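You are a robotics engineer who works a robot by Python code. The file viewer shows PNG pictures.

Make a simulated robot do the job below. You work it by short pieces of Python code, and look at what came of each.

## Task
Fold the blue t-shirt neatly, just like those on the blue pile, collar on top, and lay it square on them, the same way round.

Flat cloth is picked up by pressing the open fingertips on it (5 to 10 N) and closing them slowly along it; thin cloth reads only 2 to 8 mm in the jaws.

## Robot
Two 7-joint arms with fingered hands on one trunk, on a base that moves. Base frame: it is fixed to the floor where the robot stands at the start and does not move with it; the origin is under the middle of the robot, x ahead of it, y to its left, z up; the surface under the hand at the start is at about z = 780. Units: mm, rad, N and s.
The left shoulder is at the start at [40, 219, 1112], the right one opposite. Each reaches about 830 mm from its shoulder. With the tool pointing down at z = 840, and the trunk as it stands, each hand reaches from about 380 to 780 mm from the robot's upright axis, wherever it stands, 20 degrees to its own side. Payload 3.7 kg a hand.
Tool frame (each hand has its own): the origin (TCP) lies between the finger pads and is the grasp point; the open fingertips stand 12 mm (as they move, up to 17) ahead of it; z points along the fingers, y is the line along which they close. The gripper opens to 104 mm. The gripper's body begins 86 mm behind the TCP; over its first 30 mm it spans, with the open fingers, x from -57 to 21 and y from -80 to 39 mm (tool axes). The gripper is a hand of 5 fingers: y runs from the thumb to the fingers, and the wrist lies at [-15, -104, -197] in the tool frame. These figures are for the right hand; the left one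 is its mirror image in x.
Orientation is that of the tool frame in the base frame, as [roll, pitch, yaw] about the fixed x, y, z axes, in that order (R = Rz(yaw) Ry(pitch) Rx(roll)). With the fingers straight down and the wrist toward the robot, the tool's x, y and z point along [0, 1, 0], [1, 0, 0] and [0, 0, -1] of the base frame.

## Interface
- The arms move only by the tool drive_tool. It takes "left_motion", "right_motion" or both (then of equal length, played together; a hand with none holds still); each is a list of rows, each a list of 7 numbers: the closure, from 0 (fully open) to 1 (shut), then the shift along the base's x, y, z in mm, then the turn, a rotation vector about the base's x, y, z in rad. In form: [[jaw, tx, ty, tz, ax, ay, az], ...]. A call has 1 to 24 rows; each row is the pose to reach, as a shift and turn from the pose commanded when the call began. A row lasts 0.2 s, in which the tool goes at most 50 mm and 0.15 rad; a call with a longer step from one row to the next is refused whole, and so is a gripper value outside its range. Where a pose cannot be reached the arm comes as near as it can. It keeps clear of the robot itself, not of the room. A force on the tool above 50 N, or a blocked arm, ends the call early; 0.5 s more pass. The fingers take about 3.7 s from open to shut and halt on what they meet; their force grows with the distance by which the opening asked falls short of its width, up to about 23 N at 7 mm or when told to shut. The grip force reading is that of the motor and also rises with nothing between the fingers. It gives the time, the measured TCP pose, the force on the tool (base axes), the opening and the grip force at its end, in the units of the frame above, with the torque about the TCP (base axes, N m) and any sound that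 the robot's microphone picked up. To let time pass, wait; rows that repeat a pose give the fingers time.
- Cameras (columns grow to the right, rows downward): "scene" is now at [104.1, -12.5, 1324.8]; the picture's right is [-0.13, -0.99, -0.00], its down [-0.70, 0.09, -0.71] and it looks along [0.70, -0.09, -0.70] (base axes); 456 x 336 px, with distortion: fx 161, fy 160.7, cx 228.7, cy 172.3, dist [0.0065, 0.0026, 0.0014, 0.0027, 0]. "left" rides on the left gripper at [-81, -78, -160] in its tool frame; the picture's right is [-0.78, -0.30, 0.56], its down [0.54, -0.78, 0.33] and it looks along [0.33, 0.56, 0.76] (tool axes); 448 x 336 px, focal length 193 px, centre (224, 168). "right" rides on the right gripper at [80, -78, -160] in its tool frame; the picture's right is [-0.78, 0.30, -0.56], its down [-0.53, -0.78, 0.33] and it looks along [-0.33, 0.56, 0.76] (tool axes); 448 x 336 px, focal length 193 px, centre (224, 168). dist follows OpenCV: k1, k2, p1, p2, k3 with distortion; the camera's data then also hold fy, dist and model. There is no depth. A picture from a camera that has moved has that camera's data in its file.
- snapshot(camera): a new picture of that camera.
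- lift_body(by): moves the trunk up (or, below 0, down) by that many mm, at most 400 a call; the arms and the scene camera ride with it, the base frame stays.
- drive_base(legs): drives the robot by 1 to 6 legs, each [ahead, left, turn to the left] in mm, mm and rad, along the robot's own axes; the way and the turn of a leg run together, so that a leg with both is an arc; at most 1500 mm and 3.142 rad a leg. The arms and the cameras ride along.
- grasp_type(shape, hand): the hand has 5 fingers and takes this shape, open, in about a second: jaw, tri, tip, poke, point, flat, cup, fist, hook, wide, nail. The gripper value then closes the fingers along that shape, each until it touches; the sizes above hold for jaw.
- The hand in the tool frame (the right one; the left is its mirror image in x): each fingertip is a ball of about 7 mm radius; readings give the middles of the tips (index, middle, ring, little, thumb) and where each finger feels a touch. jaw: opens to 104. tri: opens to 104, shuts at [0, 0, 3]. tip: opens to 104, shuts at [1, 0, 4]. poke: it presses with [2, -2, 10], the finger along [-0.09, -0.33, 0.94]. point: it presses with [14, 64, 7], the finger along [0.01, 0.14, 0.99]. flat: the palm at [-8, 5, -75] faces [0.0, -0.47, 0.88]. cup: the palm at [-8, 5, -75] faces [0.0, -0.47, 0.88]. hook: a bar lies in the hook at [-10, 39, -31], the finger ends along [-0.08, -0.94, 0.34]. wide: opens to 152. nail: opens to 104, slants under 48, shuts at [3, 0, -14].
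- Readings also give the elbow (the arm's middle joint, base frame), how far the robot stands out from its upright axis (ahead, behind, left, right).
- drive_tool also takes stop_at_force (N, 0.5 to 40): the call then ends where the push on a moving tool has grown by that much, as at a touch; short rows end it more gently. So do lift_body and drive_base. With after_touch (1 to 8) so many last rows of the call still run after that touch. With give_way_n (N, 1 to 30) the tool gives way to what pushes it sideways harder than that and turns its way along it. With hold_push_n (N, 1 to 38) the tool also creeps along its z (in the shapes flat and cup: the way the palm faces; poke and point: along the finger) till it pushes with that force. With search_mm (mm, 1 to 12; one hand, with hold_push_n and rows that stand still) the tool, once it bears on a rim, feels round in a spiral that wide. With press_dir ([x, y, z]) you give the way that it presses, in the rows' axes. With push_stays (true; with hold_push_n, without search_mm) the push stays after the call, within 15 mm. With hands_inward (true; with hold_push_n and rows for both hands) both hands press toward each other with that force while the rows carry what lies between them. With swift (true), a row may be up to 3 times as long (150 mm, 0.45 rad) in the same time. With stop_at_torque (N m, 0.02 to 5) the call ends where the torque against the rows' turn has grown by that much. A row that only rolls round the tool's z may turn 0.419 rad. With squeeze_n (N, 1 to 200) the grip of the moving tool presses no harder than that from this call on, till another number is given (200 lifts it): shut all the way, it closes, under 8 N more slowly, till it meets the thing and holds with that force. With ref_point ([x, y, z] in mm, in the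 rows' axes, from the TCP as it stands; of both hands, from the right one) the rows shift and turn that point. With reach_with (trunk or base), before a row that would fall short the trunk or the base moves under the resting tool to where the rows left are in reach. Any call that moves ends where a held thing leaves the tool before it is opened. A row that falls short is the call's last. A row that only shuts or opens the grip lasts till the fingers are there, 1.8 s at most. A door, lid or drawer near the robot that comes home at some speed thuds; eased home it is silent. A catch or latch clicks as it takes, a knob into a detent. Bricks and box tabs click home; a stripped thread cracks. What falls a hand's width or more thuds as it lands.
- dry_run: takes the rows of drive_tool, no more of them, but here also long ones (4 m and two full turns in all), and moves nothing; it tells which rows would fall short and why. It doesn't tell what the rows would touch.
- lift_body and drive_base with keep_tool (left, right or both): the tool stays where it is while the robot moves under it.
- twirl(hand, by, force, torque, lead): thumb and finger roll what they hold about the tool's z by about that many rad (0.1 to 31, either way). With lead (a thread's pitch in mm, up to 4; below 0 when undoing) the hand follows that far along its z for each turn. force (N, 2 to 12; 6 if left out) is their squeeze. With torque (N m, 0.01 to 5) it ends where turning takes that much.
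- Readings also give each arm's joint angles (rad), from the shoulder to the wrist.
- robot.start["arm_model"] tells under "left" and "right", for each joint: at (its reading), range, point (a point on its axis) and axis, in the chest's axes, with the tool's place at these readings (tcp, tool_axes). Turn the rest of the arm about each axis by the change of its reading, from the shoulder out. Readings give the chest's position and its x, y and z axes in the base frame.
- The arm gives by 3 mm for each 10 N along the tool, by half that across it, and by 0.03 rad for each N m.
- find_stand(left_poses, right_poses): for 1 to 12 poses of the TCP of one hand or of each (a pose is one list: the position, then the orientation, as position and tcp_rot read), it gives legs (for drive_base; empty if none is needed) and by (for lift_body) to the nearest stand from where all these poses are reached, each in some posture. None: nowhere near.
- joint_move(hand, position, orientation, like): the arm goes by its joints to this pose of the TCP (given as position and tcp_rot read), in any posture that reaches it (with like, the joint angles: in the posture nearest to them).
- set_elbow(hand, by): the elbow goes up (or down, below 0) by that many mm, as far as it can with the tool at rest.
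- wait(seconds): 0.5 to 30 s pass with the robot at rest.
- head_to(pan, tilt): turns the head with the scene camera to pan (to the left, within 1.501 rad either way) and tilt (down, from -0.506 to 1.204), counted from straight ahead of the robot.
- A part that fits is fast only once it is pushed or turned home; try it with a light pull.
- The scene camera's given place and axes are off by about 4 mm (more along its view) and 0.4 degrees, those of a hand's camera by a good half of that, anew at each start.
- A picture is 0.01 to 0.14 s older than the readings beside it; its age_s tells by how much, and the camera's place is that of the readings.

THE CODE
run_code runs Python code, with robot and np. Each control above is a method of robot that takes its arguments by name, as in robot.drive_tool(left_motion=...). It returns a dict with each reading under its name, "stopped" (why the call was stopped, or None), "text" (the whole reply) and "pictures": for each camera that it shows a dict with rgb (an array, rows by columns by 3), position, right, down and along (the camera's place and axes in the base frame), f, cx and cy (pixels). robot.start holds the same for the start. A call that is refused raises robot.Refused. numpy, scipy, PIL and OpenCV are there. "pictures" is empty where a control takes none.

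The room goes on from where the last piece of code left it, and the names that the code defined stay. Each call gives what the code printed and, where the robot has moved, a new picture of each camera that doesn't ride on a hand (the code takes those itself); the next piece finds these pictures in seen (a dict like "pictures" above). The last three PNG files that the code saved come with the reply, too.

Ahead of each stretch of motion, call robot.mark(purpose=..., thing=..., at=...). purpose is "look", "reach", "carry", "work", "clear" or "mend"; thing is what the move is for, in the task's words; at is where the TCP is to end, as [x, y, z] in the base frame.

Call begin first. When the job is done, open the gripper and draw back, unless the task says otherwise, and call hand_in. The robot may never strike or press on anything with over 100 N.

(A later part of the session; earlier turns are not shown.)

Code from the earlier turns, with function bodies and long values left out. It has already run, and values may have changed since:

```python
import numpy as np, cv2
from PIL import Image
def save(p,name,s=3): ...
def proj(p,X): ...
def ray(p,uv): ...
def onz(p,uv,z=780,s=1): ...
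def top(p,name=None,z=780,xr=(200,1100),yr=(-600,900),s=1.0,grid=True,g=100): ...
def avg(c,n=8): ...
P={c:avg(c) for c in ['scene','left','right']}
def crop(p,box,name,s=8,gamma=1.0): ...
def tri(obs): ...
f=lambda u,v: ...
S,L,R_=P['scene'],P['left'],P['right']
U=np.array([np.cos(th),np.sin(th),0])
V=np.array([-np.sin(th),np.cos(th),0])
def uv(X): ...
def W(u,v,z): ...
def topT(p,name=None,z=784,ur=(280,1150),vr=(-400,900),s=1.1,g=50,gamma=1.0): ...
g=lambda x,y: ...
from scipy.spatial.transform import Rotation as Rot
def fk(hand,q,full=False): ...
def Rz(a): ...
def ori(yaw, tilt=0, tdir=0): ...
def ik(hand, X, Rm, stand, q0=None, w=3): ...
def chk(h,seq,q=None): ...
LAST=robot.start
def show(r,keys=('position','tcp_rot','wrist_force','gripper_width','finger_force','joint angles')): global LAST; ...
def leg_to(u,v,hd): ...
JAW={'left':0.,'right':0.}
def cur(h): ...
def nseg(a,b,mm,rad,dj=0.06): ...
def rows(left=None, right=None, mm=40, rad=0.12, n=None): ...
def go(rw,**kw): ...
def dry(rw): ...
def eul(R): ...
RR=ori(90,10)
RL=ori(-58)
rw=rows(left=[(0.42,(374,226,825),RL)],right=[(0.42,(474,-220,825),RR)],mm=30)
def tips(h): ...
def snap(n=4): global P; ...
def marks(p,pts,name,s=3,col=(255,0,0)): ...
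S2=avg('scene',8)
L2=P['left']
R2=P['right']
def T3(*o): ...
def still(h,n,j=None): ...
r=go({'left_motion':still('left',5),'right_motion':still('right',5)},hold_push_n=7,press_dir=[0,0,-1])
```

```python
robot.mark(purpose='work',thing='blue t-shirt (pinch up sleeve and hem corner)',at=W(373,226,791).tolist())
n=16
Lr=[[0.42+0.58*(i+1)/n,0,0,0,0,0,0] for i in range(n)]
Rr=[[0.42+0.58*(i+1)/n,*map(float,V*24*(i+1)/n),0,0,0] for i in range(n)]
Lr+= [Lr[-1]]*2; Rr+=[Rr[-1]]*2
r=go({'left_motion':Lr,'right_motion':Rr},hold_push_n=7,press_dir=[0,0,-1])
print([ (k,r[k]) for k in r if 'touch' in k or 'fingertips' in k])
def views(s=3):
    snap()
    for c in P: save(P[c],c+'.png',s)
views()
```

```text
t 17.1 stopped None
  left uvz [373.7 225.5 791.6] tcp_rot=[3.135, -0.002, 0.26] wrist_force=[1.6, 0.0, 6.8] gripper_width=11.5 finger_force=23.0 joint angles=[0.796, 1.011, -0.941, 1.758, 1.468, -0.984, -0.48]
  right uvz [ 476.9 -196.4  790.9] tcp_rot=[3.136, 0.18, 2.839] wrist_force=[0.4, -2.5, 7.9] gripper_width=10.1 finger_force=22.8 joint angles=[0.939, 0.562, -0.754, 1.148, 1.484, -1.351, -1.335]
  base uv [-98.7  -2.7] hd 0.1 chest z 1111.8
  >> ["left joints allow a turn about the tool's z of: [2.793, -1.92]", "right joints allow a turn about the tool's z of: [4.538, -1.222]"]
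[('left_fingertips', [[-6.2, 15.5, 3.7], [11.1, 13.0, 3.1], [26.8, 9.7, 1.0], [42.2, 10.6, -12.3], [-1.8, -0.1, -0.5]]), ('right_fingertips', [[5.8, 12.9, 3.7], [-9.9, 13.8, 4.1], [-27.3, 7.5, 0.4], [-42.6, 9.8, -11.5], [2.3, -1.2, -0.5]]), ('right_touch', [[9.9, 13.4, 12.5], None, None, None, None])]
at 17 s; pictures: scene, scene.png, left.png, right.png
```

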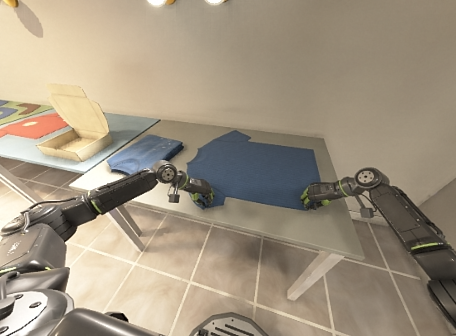

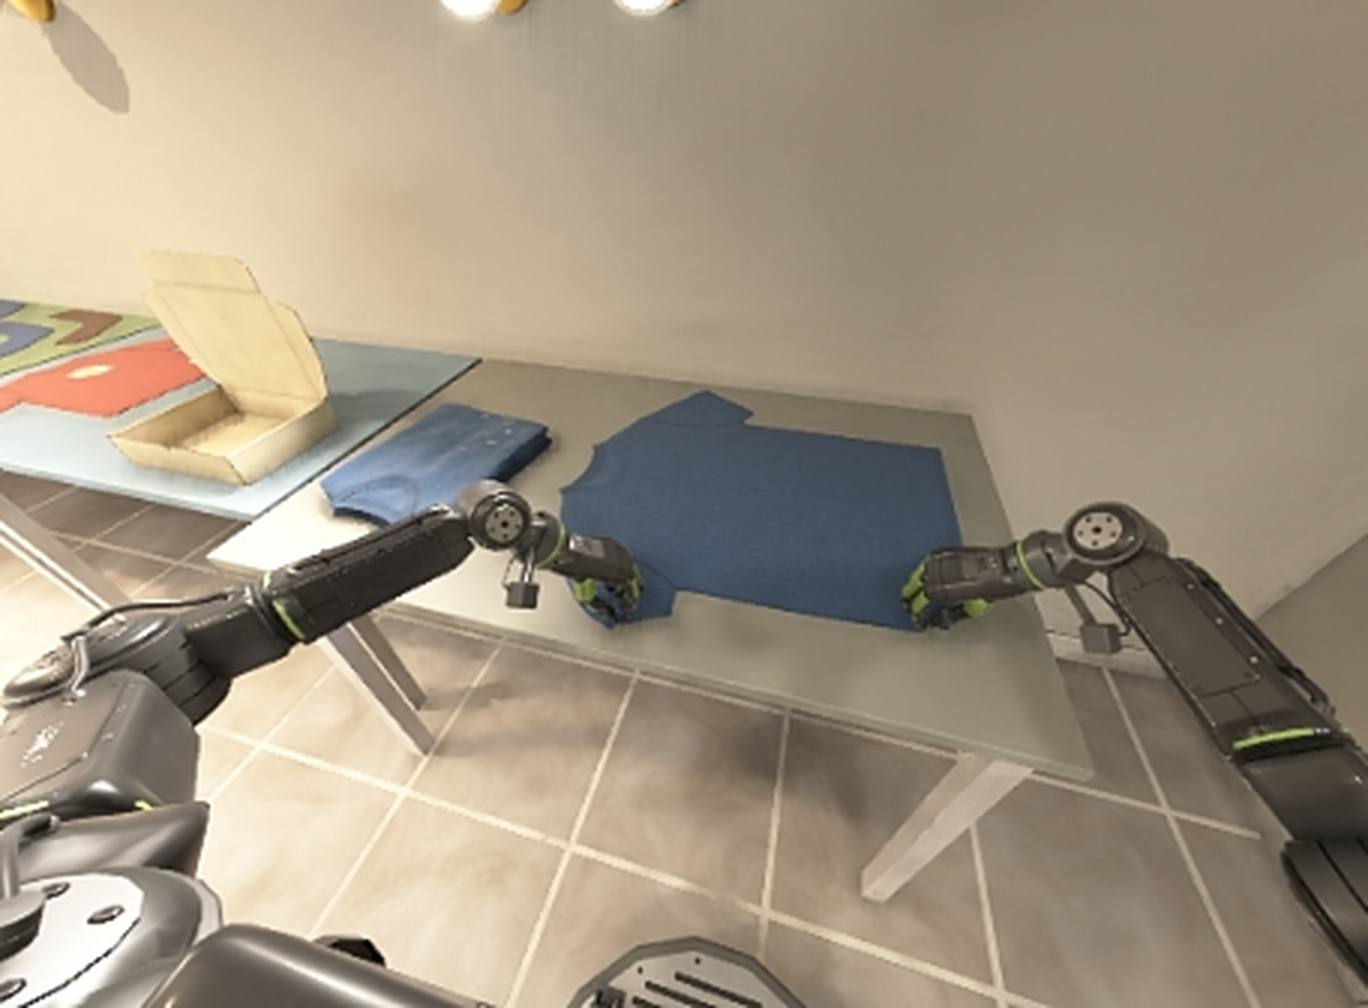

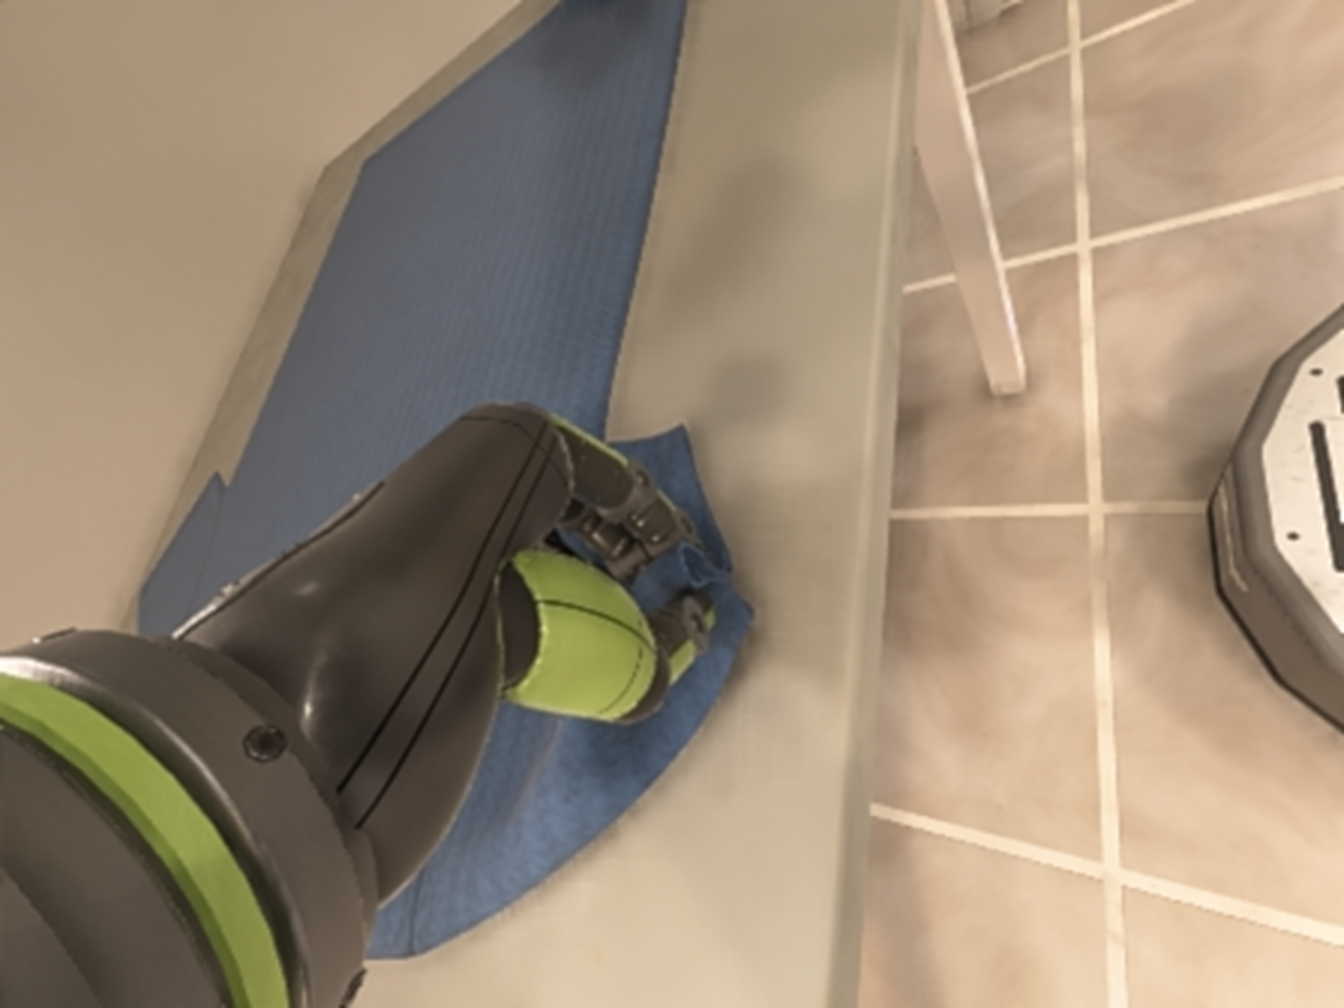

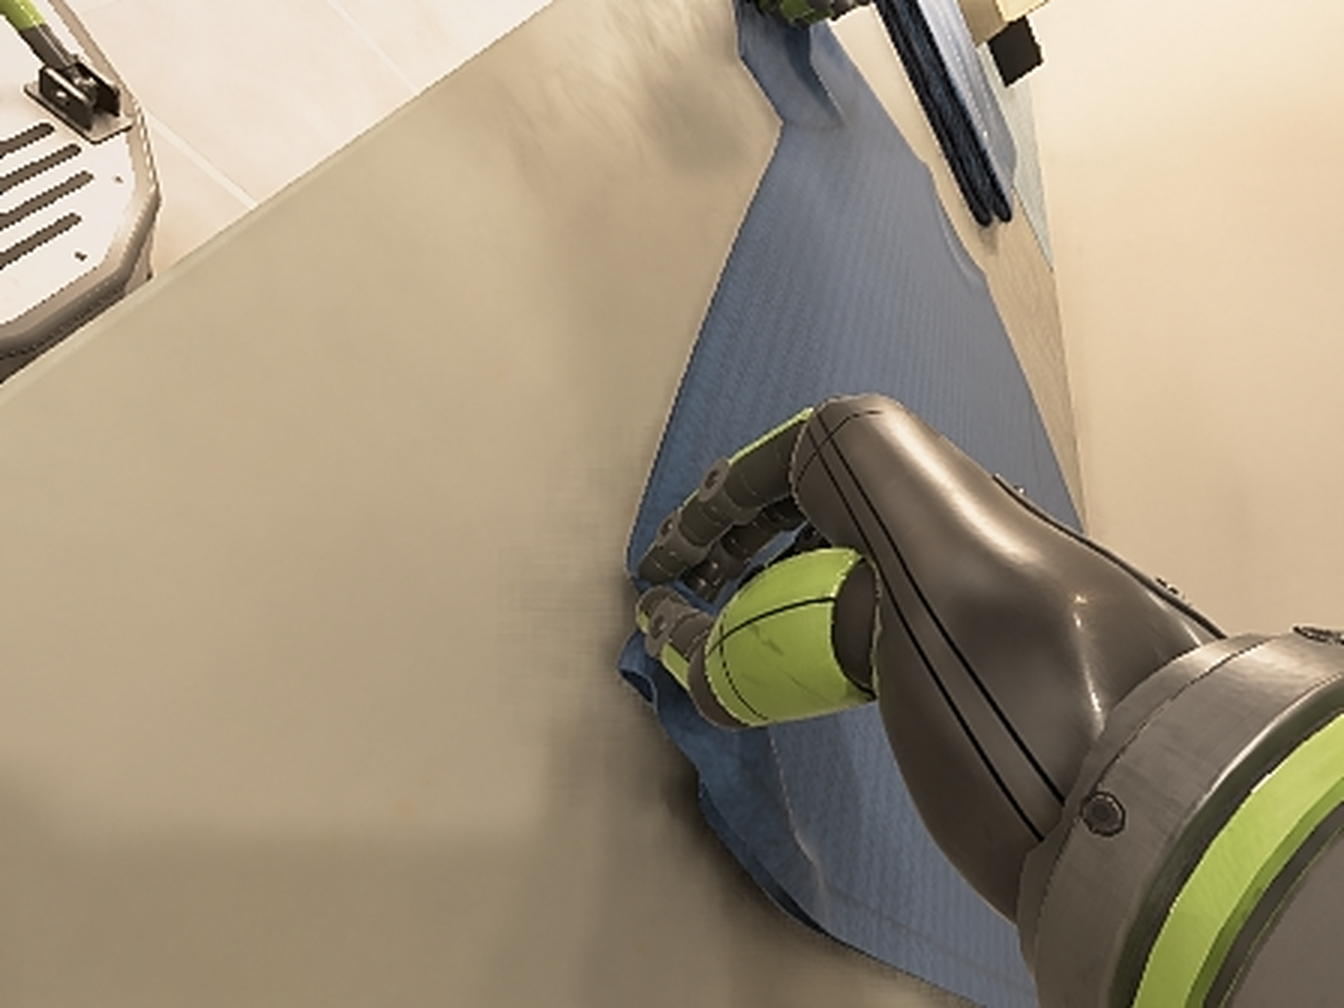

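```python
crop(P['right'],(190,160,310,336),'a.png',6,0.7)
crop(P['left'],(160,120,280,260),'b.png',7,0.7)
topT(P['scene'],'c.png',z=781)
```

```text
at 17 s; pictures: a.png, b.png, c.png
```

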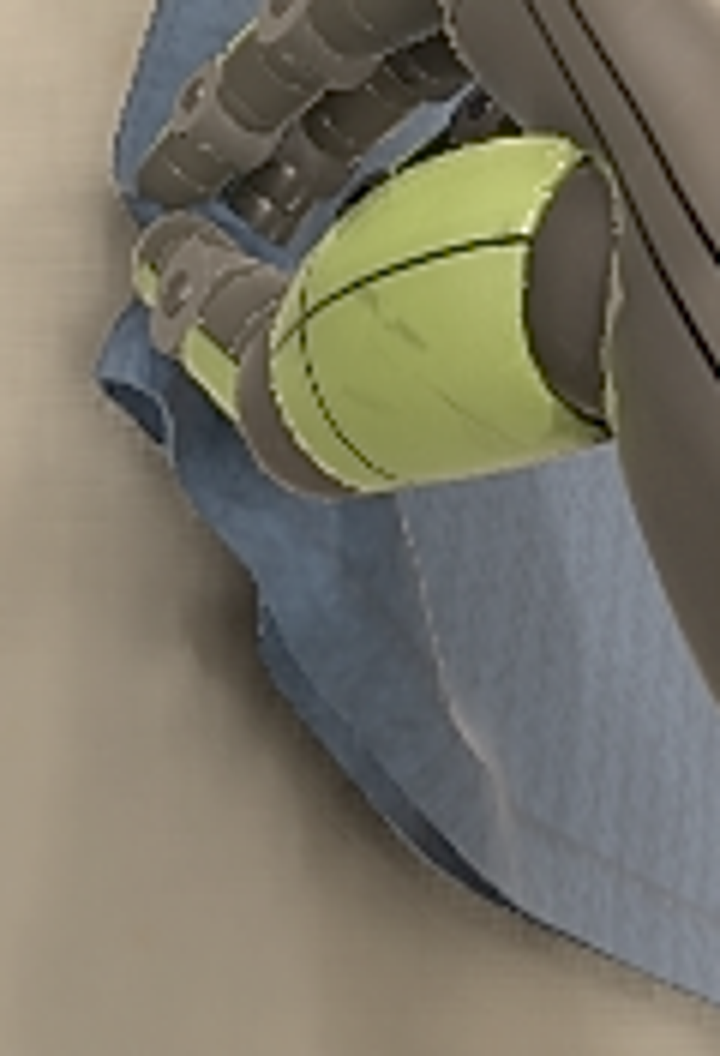

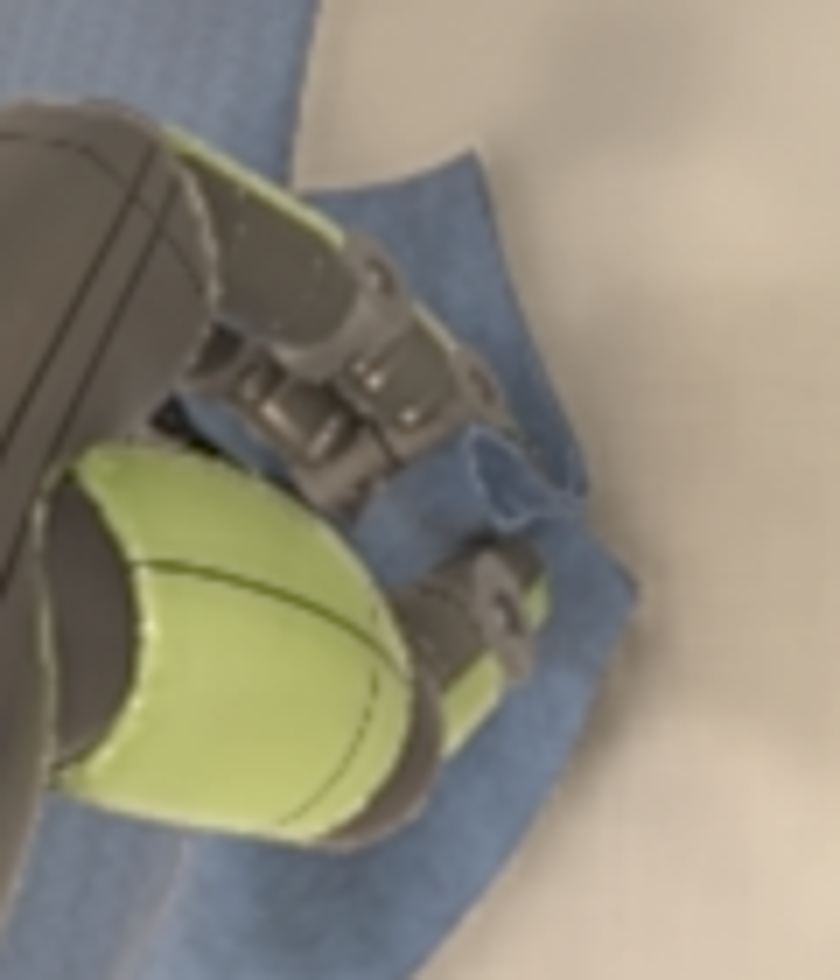

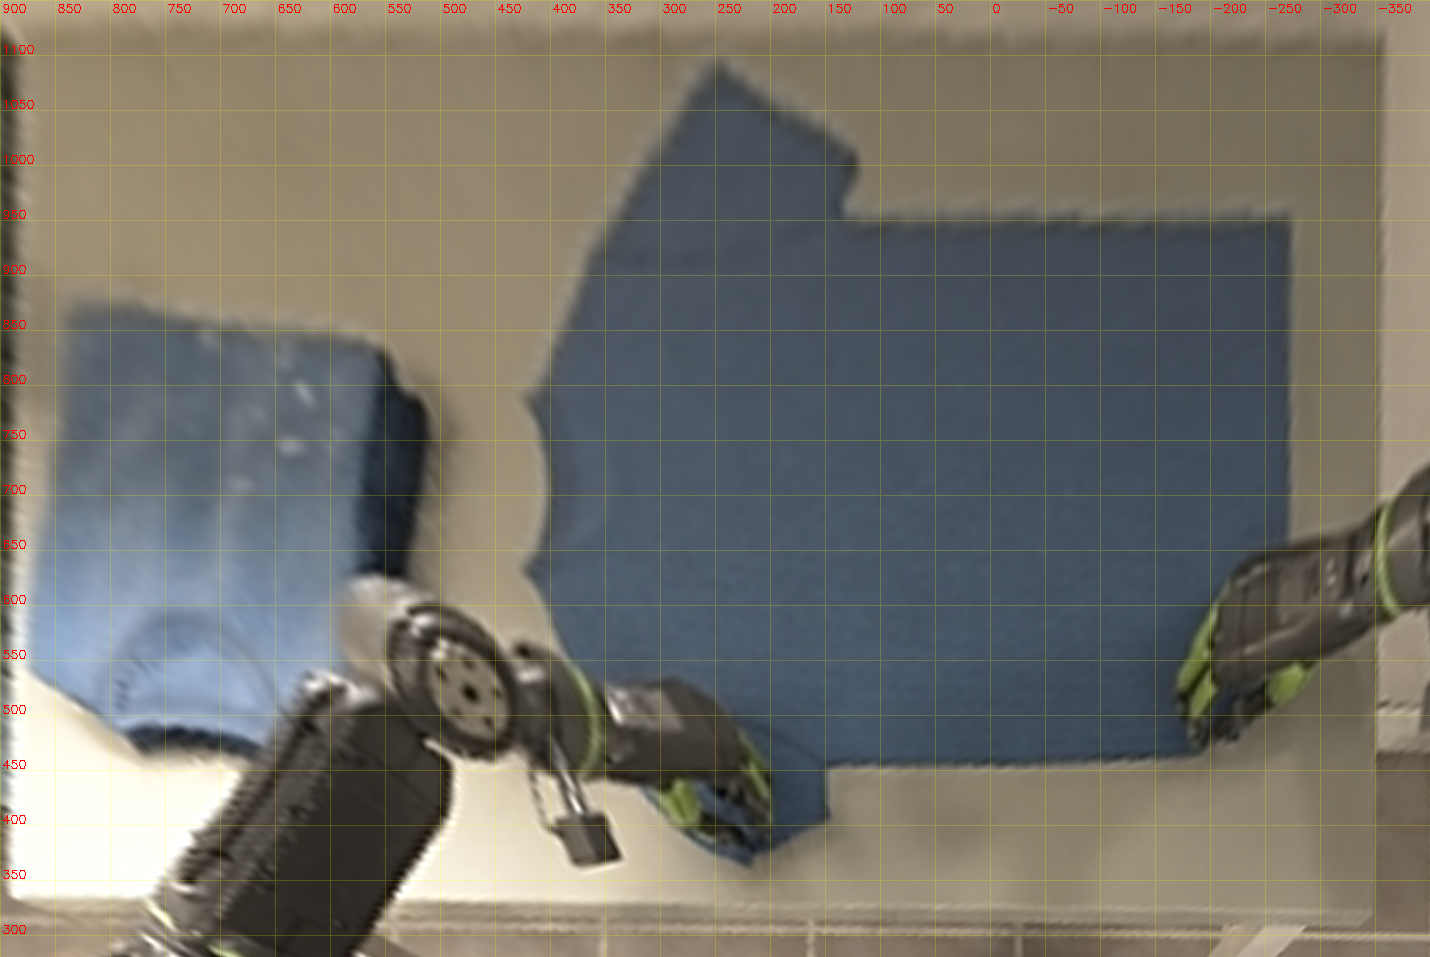

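```python
def sm(s): return s*s*(3-2*s)
def path(h,fn,n):
    # fn(s)->(jaw,(u,v,z),R) for s in (0,1]
    p0,r0=cur(h); out=[]
    for i in range(1,n+1):
        j,x,R=fn(i/n)
        out.append([float(j)]+list(map(float,W(*x)-p0))+list(map(float,Rot.from_matrix(R@r0.T).as_rotvec())))
    return out
def uvz(h): X=np.array(LAST[h+'_position']); return np.array([X@U,X@V,X[2]])
l0,r0=uvz('left'),uvz('right')
def dr(x0,R):
    return lambda s:(1,x0+np.array([-175*sm(s),0,14*min(1,s*5)]),R)
rw={'left_motion':path('left',dr(l0,RL),16),'right_motion':path('right',dr(r0,RR),16)}
dry(rw)
robot.mark(purpose='work',thing='blue t-shirt (draw it nearer)',at=W(l0[0]-175,l0[1],805).tolist())
r=go(rw)
snap();topT(P['scene'],'c.png',z=781,ur=(150,1000));save(P['left'],'left.png');save(P['right'],'right.png')
```

```text
16 rows: every row is in reach
left fingertips at the last pose, as now bent (base frame): [[254.0, 141.0, 797.0], [270.0, 147.0, 798.0], [284.0, 154.0, 800.0], [299.0, 157.0, 813.0], [254.0, 157.0, 803.0]]
right fingertips at the last pose, as now bent (base frame): [[229.0, -262.0, 795.0], [245.0, -266.0, 797.0], [258.0, -276.0, 804.0], [271.0, -278.0, 819.0], [228.0, -276.0, 800.0]]
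t 20.8 stopped None
  left uvz [197.3 225.6 802.2] tcp_rot=[-3.136, 0.007, 0.26] wrist_force=[1.1, -0.4, 0.0] gripper_width=10.3 finger_force=23.3 joint angles=[0.499, 1.504, -0.962, 2.386, 1.29, -0.67, -0.159]
  right uvz [ 300.9 -195.8  800.1] tcp_rot=[-3.136, 0.173, 2.85] wrist_force=[0.3, 0.2, -0.2] gripper_width=6.9 finger_force=9.9 joint angles=[0.529, 0.974, -0.651, 1.99, 1.489, -1.21, -0.956]
  base uv [-98.7  -2.7] hd 0.1 chest z 1111.8
  >> ["left joints allow a turn about the tool's z of: [3.665, -0.349]", "right joints allow a turn about the tool's z of: [2.793, -2.967]"]
at 21 s; pictures: scene, c.png, left.png, right.png
```

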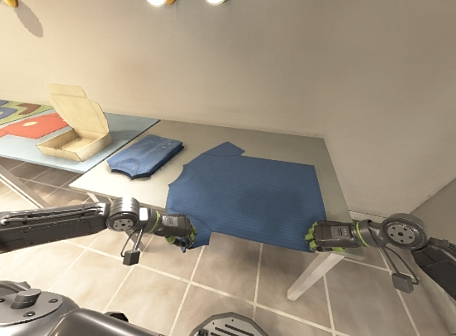

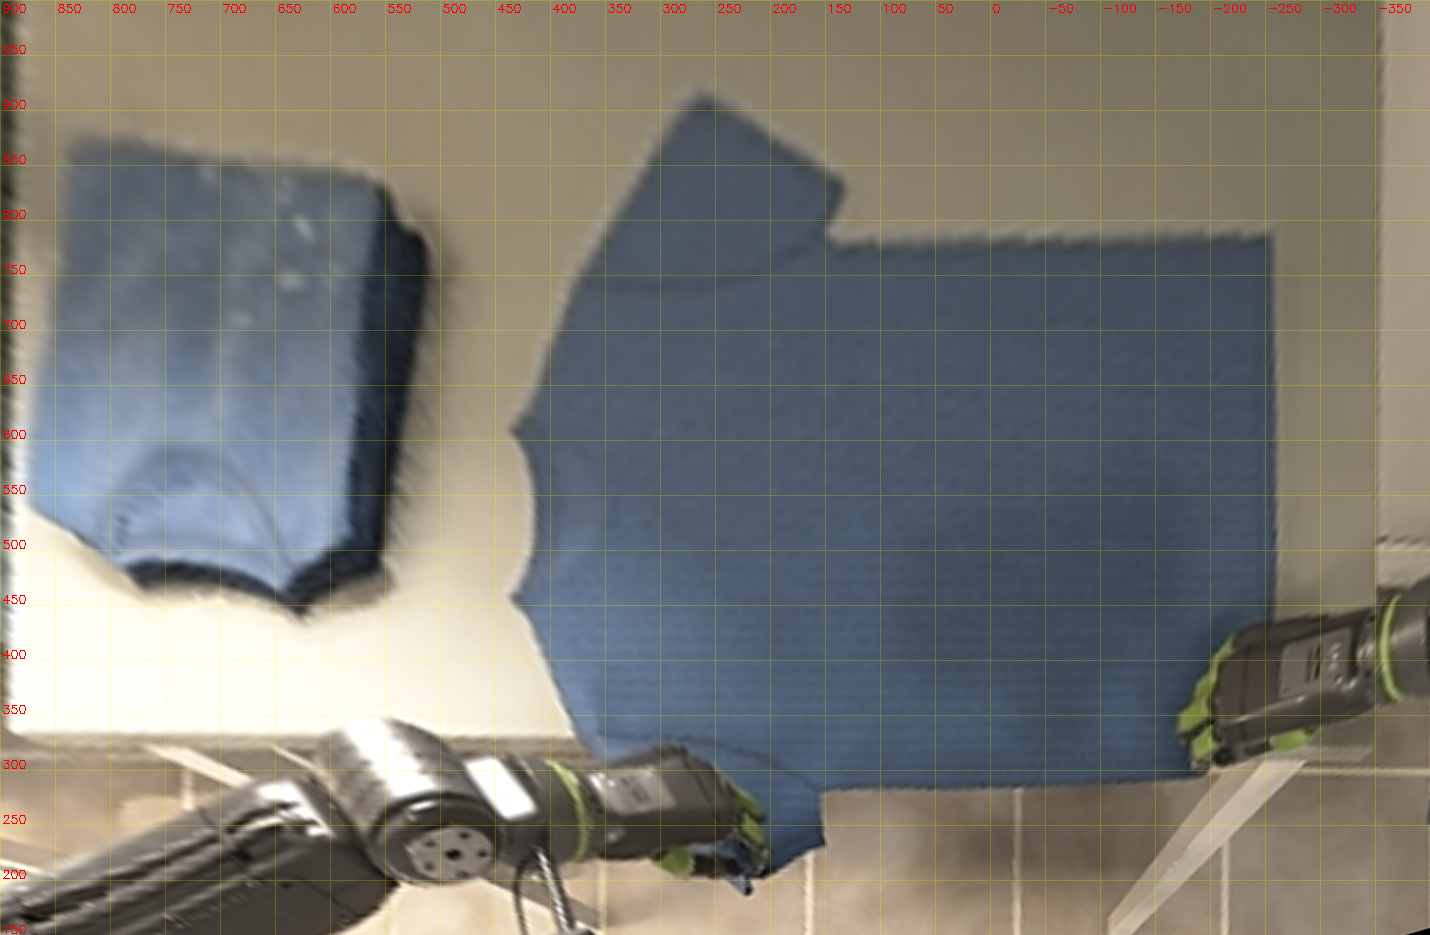

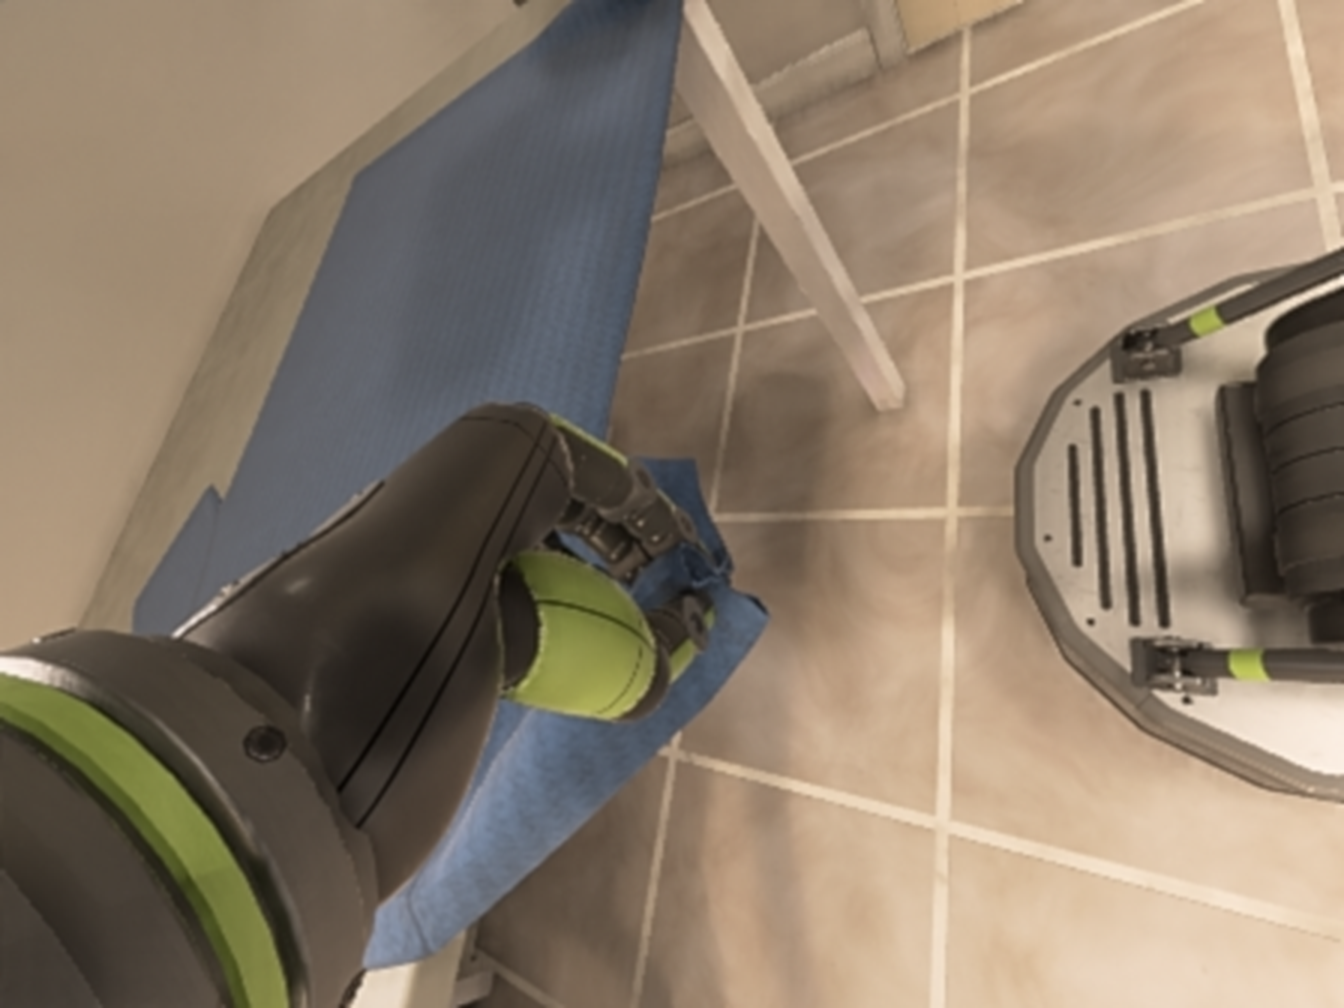

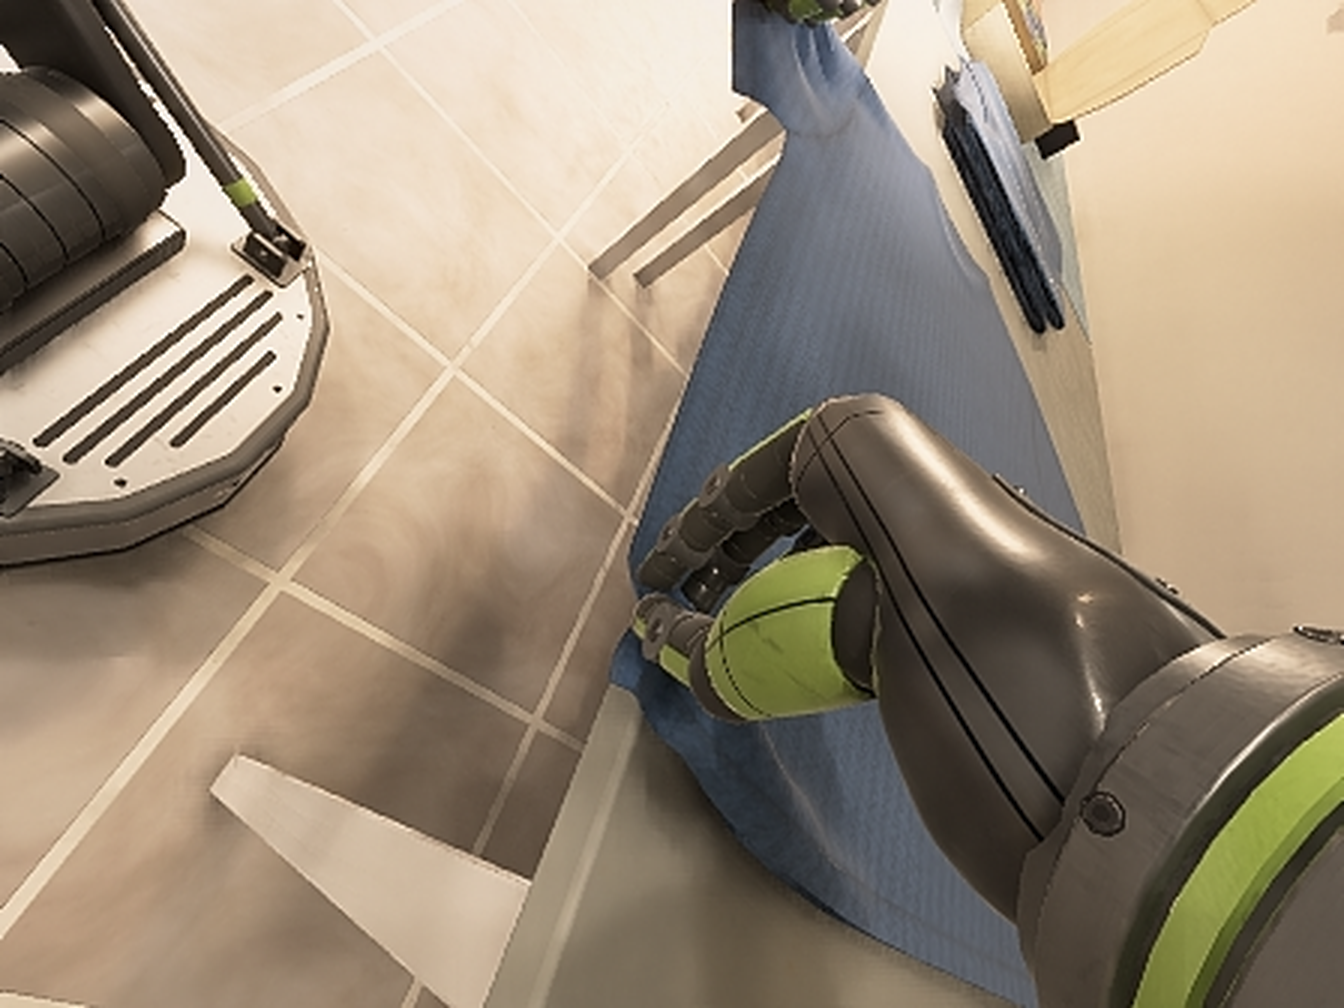

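```python
l0,r0=uvz('left'),uvz('right')
def arc(x0,x1,yaw,t0,t1,j=1,up=True):
    x0=np.array(x0,float);x1=np.array(x1,float)
    def fn(s):
        s=sm(s)*.6+s*.4
        a=s*np.pi/2
        if up: hz=0.5*s+0.5*np.sin(a); hx=0.5*s+0.5*(1-np.cos(a))
        else: hz=0.5*s+0.5*(1-np.cos(a)); hx=0.5*s+0.5*np.sin(a)
        return j,np.array([x0[0]+hx*(x1[0]-x0[0]),x0[1]+hx*(x1[1]-x0[1]),x0[2]+hz*(x1[2]-x0[2])]),ori(yaw,t0+s*(t1-t0))
    return fn
rw={'left_motion':path('left',arc(l0,(298,226,935),-58,0,-22),11),'right_motion':path('right',arc(r0,(392,-196,865),90,10,-20),11)}
dry(rw)
robot.mark(purpose='work',thing='blue t-shirt (fold the near side over)',at=W(565,226,828).tolist())
r=go(rw)
snap();save(P['scene'],'scene.png');save(P['left'],'left.png');save(P['right'],'right.png')
```

```text
11 rows: every row is in reach
left fingertips at the last pose, as now bent (base frame): [[348.0, 112.0, 930.0], [364.0, 119.0, 926.0], [378.0, 127.0, 923.0], [397.0, 128.0, 930.0], [350.0, 127.0, 936.0]]
right fingertips at the last pose, as now bent (base frame): [[315.0, -290.0, 862.0], [329.0, -294.0, 857.0], [343.0, -305.0, 854.0], [362.0, -309.0, 861.0], [314.0, -305.0, 864.0]]
t 23.7 stopped None
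  left uvz [298.3 225.9 934.4] tcp_rot=[-2.928, 0.316, 0.293] wrist_force=[0.1, -0.4, -0.8] gripper_width=8.7 finger_force=22.9 joint angles=[1.063, 1.023, -0.826, 1.838, 1.791, -1.567, -0.154]
  right uvz [ 392.3 -195.7  865.1] tcp_rot=[-3.138, -0.346, 2.835] wrist_force=[0.2, 0.1, -0.4] gripper_width=6.9 finger_force=10.5 joint angles=[1.073, 0.559, -0.785, 1.122, 1.7, -1.799, -0.949]
  base uv [-98.8  -2.7] hd 0.1 chest z 1112.4
  >> ["left joints allow a turn about the tool's z of: [2.443, -3.491]", "right joints allow a turn about the tool's z of: [3.84, -0.524]"]
at 24 s; pictures: scene, scene.png, left.png, right.png
```

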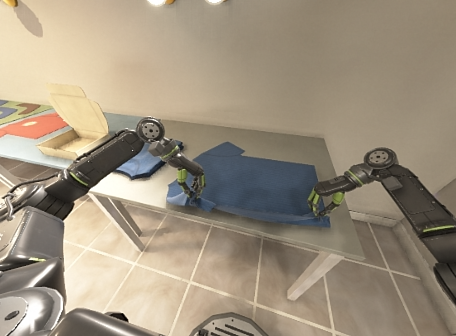

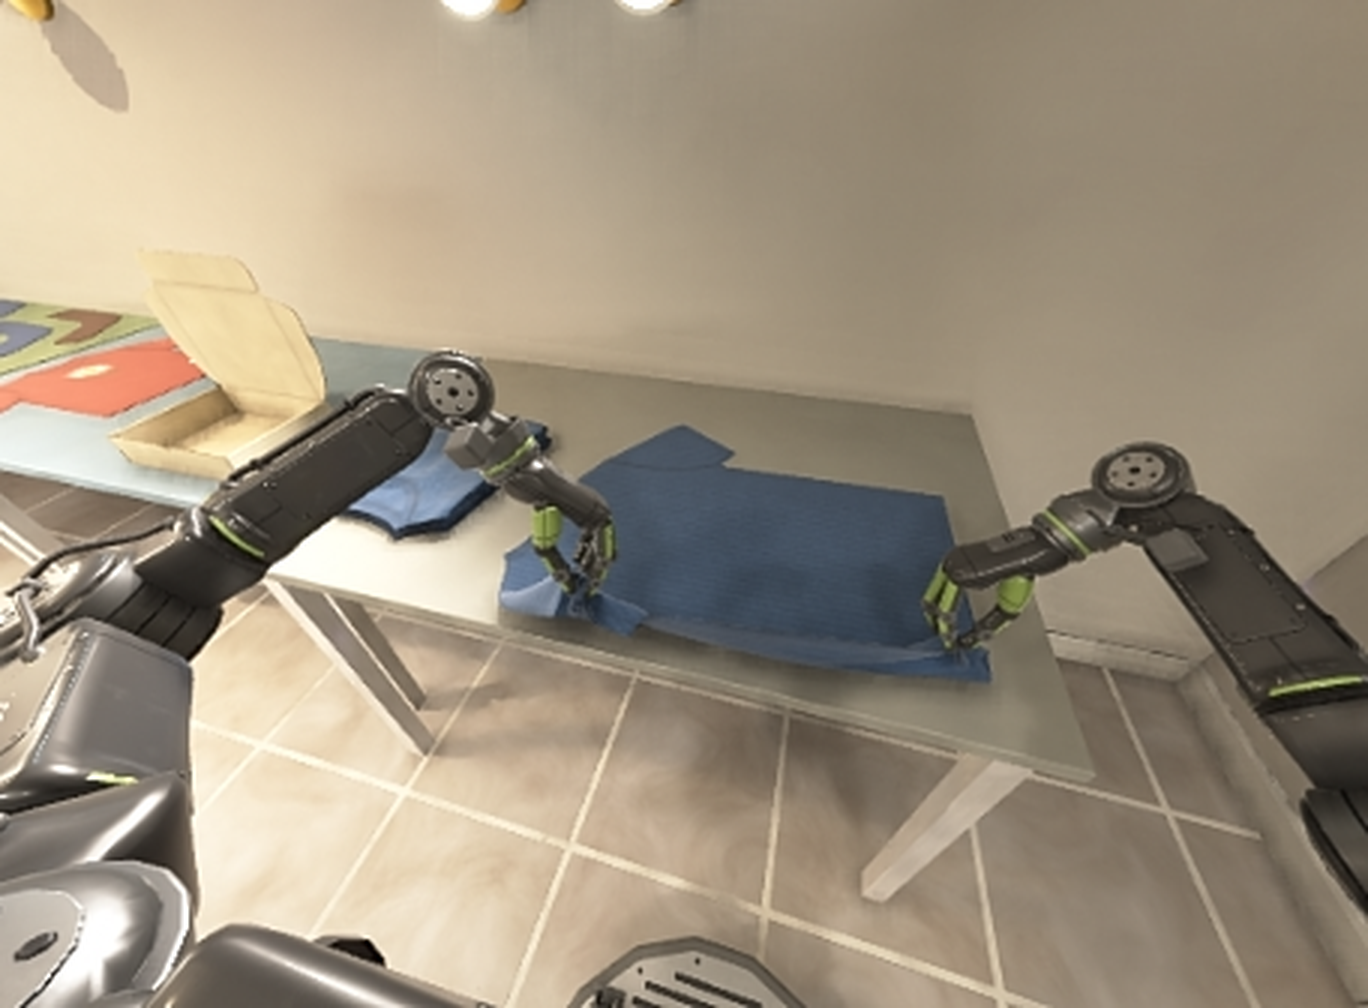

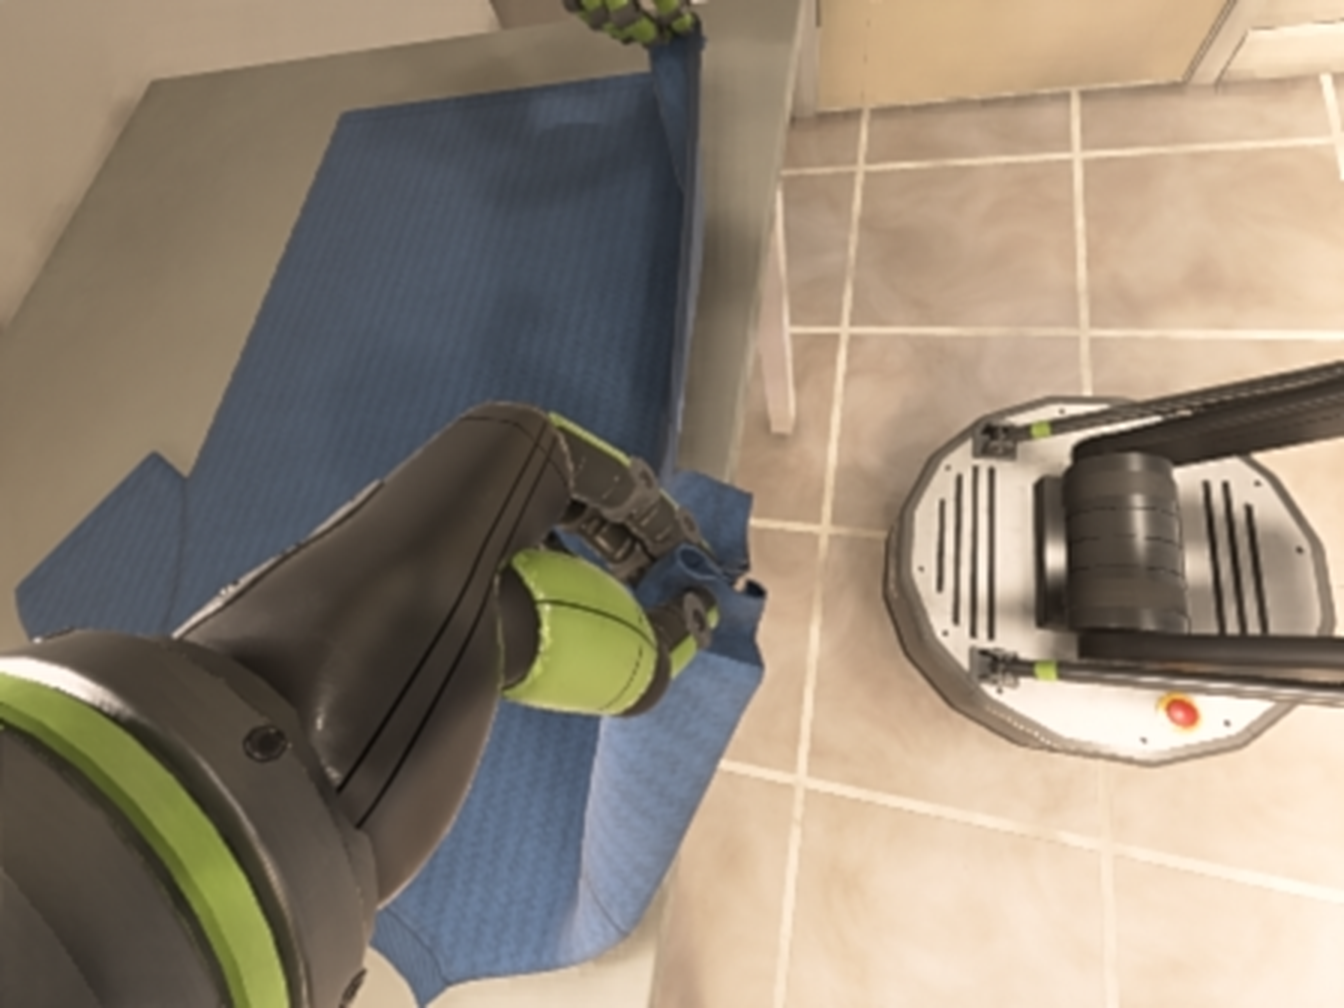

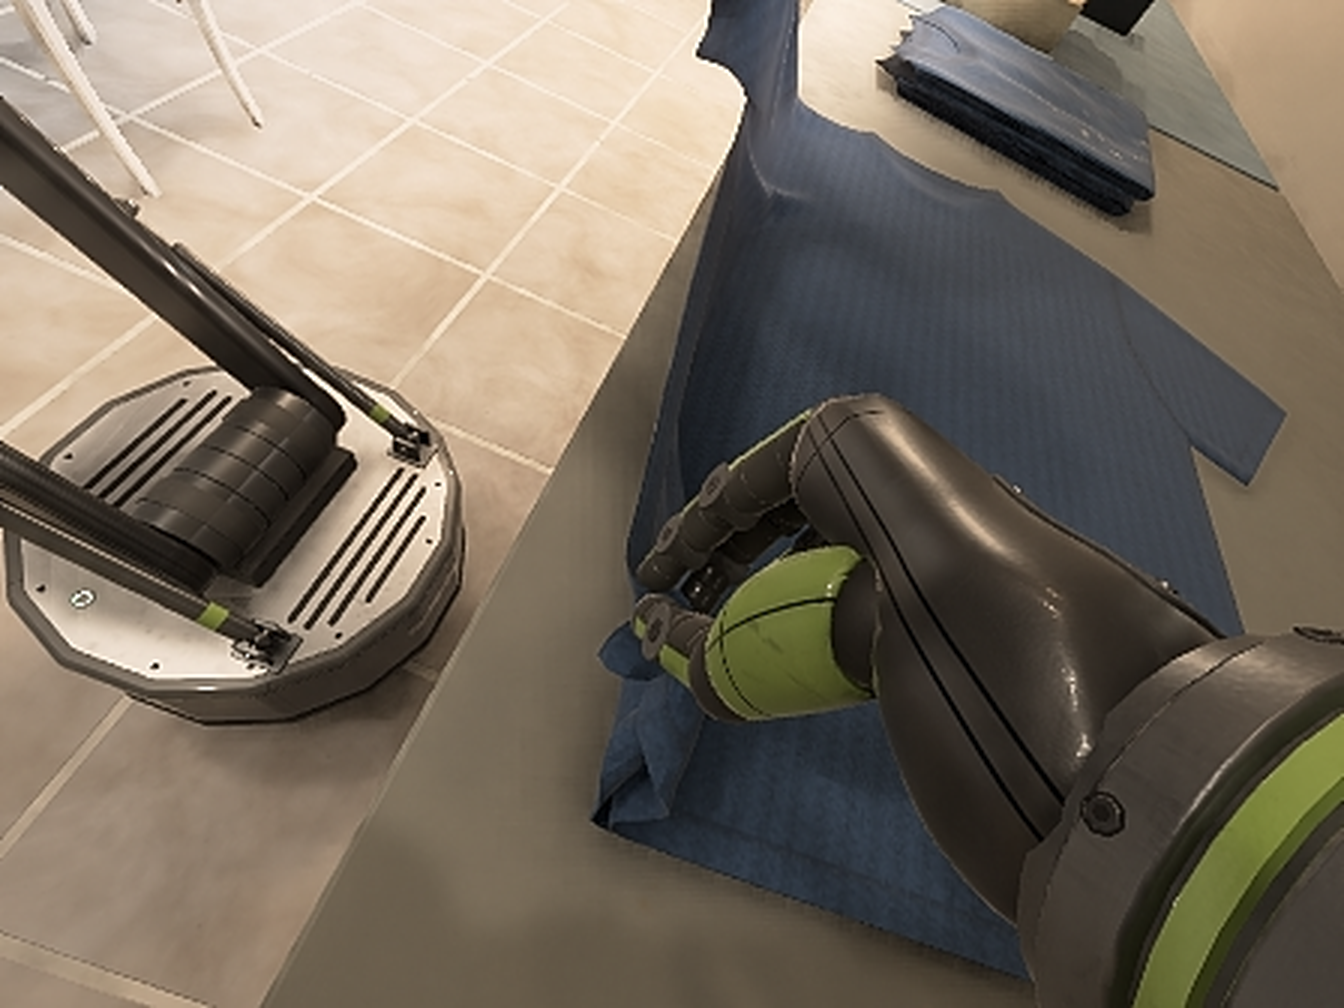

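```python
robot.mark(purpose='work',thing='blue t-shirt (fold the near side over)',at=W(565,226,828).tolist())
r=robot.drive_base(legs=[leg_to(91,-3,0)],keep_tool='right');show(r)
l0,r0=uvz('left'),uvz('right')
rw={'left_motion':path('left',arc(l0,(562,226,835),-58,-22,-48,up=False),9),'right_motion':path('right',arc(r0,(476,-196,824),90,-20,-52,up=False),9)}
dry(rw)
```

```text
t 28.6 stopped None
  left uvz [494.4 226.3 934.8] tcp_rot=[-2.928, 0.316, 0.294] wrist_force=[0.2, -0.4, -0.4] gripper_width=8.5 finger_force=23.4 joint angles=[1.063, 1.023, -0.826, 1.836, 1.791, -1.567, -0.155]
  right uvz [ 399.5 -194.3  864.8] tcp_rot=[3.142, -0.351, 2.839] wrist_force=[0.6, 0.2, -0.7] gripper_width=6.9 finger_force=10.3 joint angles=[0.639, 1.002, -0.641, 2.032, 1.871, -1.555, -0.604]
  base uv [98.9 -4.6] hd 0.0 chest z 1112.1
9 rows: every row is in reach
left fingertips at the last pose, as now bent (base frame): [[597.0, 35.0, 830.0], [610.0, 43.0, 821.0], [623.0, 52.0, 814.0], [642.0, 53.0, 813.0], [602.0, 49.0, 837.0]]
right fingertips at the last pose, as now bent (base frame): [[394.0, -315.0, 825.0], [404.0, -318.0, 812.0], [414.0, -327.0, 802.0], [434.0, -331.0, 797.0], [394.0, -330.0, 824.0]]
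at 29 s; pictures: scene
```

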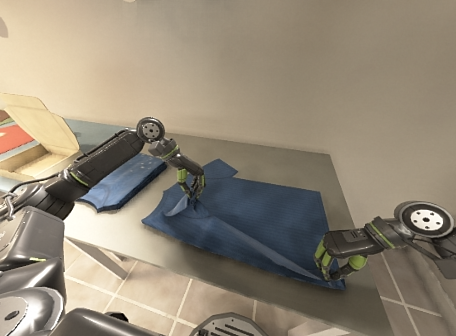

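```python
rw={'left_motion':path('left',arc(l0,(562,226,830),-58,-22,-48,up=False),9),'right_motion':path('right',arc(r0,(476,-196,824),90,-20,-52,up=False),9)}
r=go(rw)
snap();topT(P['scene'],'c.png',z=785,ur=(280,950),vr=(-350,550),s=1.5);save(P['left'],'left.png');save(P['right'],'right.png')
```

```text
t 31.3 stopped None
  left uvz [562.5 226.1 829.6] tcp_rot=[-2.61, 0.681, 0.454] wrist_force=[0.0, -0.1, -0.1] gripper_width=8.5 finger_force=23.3 joint angles=[1.122, 0.583, -1.016, 0.941, 1.752, -1.815, -0.443]
  right uvz [ 476.  -195.9  823.9] tcp_rot=[3.135, -0.906, 2.85] wrist_force=[0.6, 0.0, -0.3] gripper_width=6.7 finger_force=10.4 joint angles=[0.953, 0.634, -1.023, 1.14, 2.065, -1.89, -0.728]
  base uv [98.7 -4.6] hd 0.0 chest z 1112.0
  >> ["left joints allow a turn about the tool's z of: [0.349, -2.618]", "right joints allow a turn about the tool's z of: [3.316, -0.349]"]
at 31 s; pictures: scene, c.png, left.png, right.png
```

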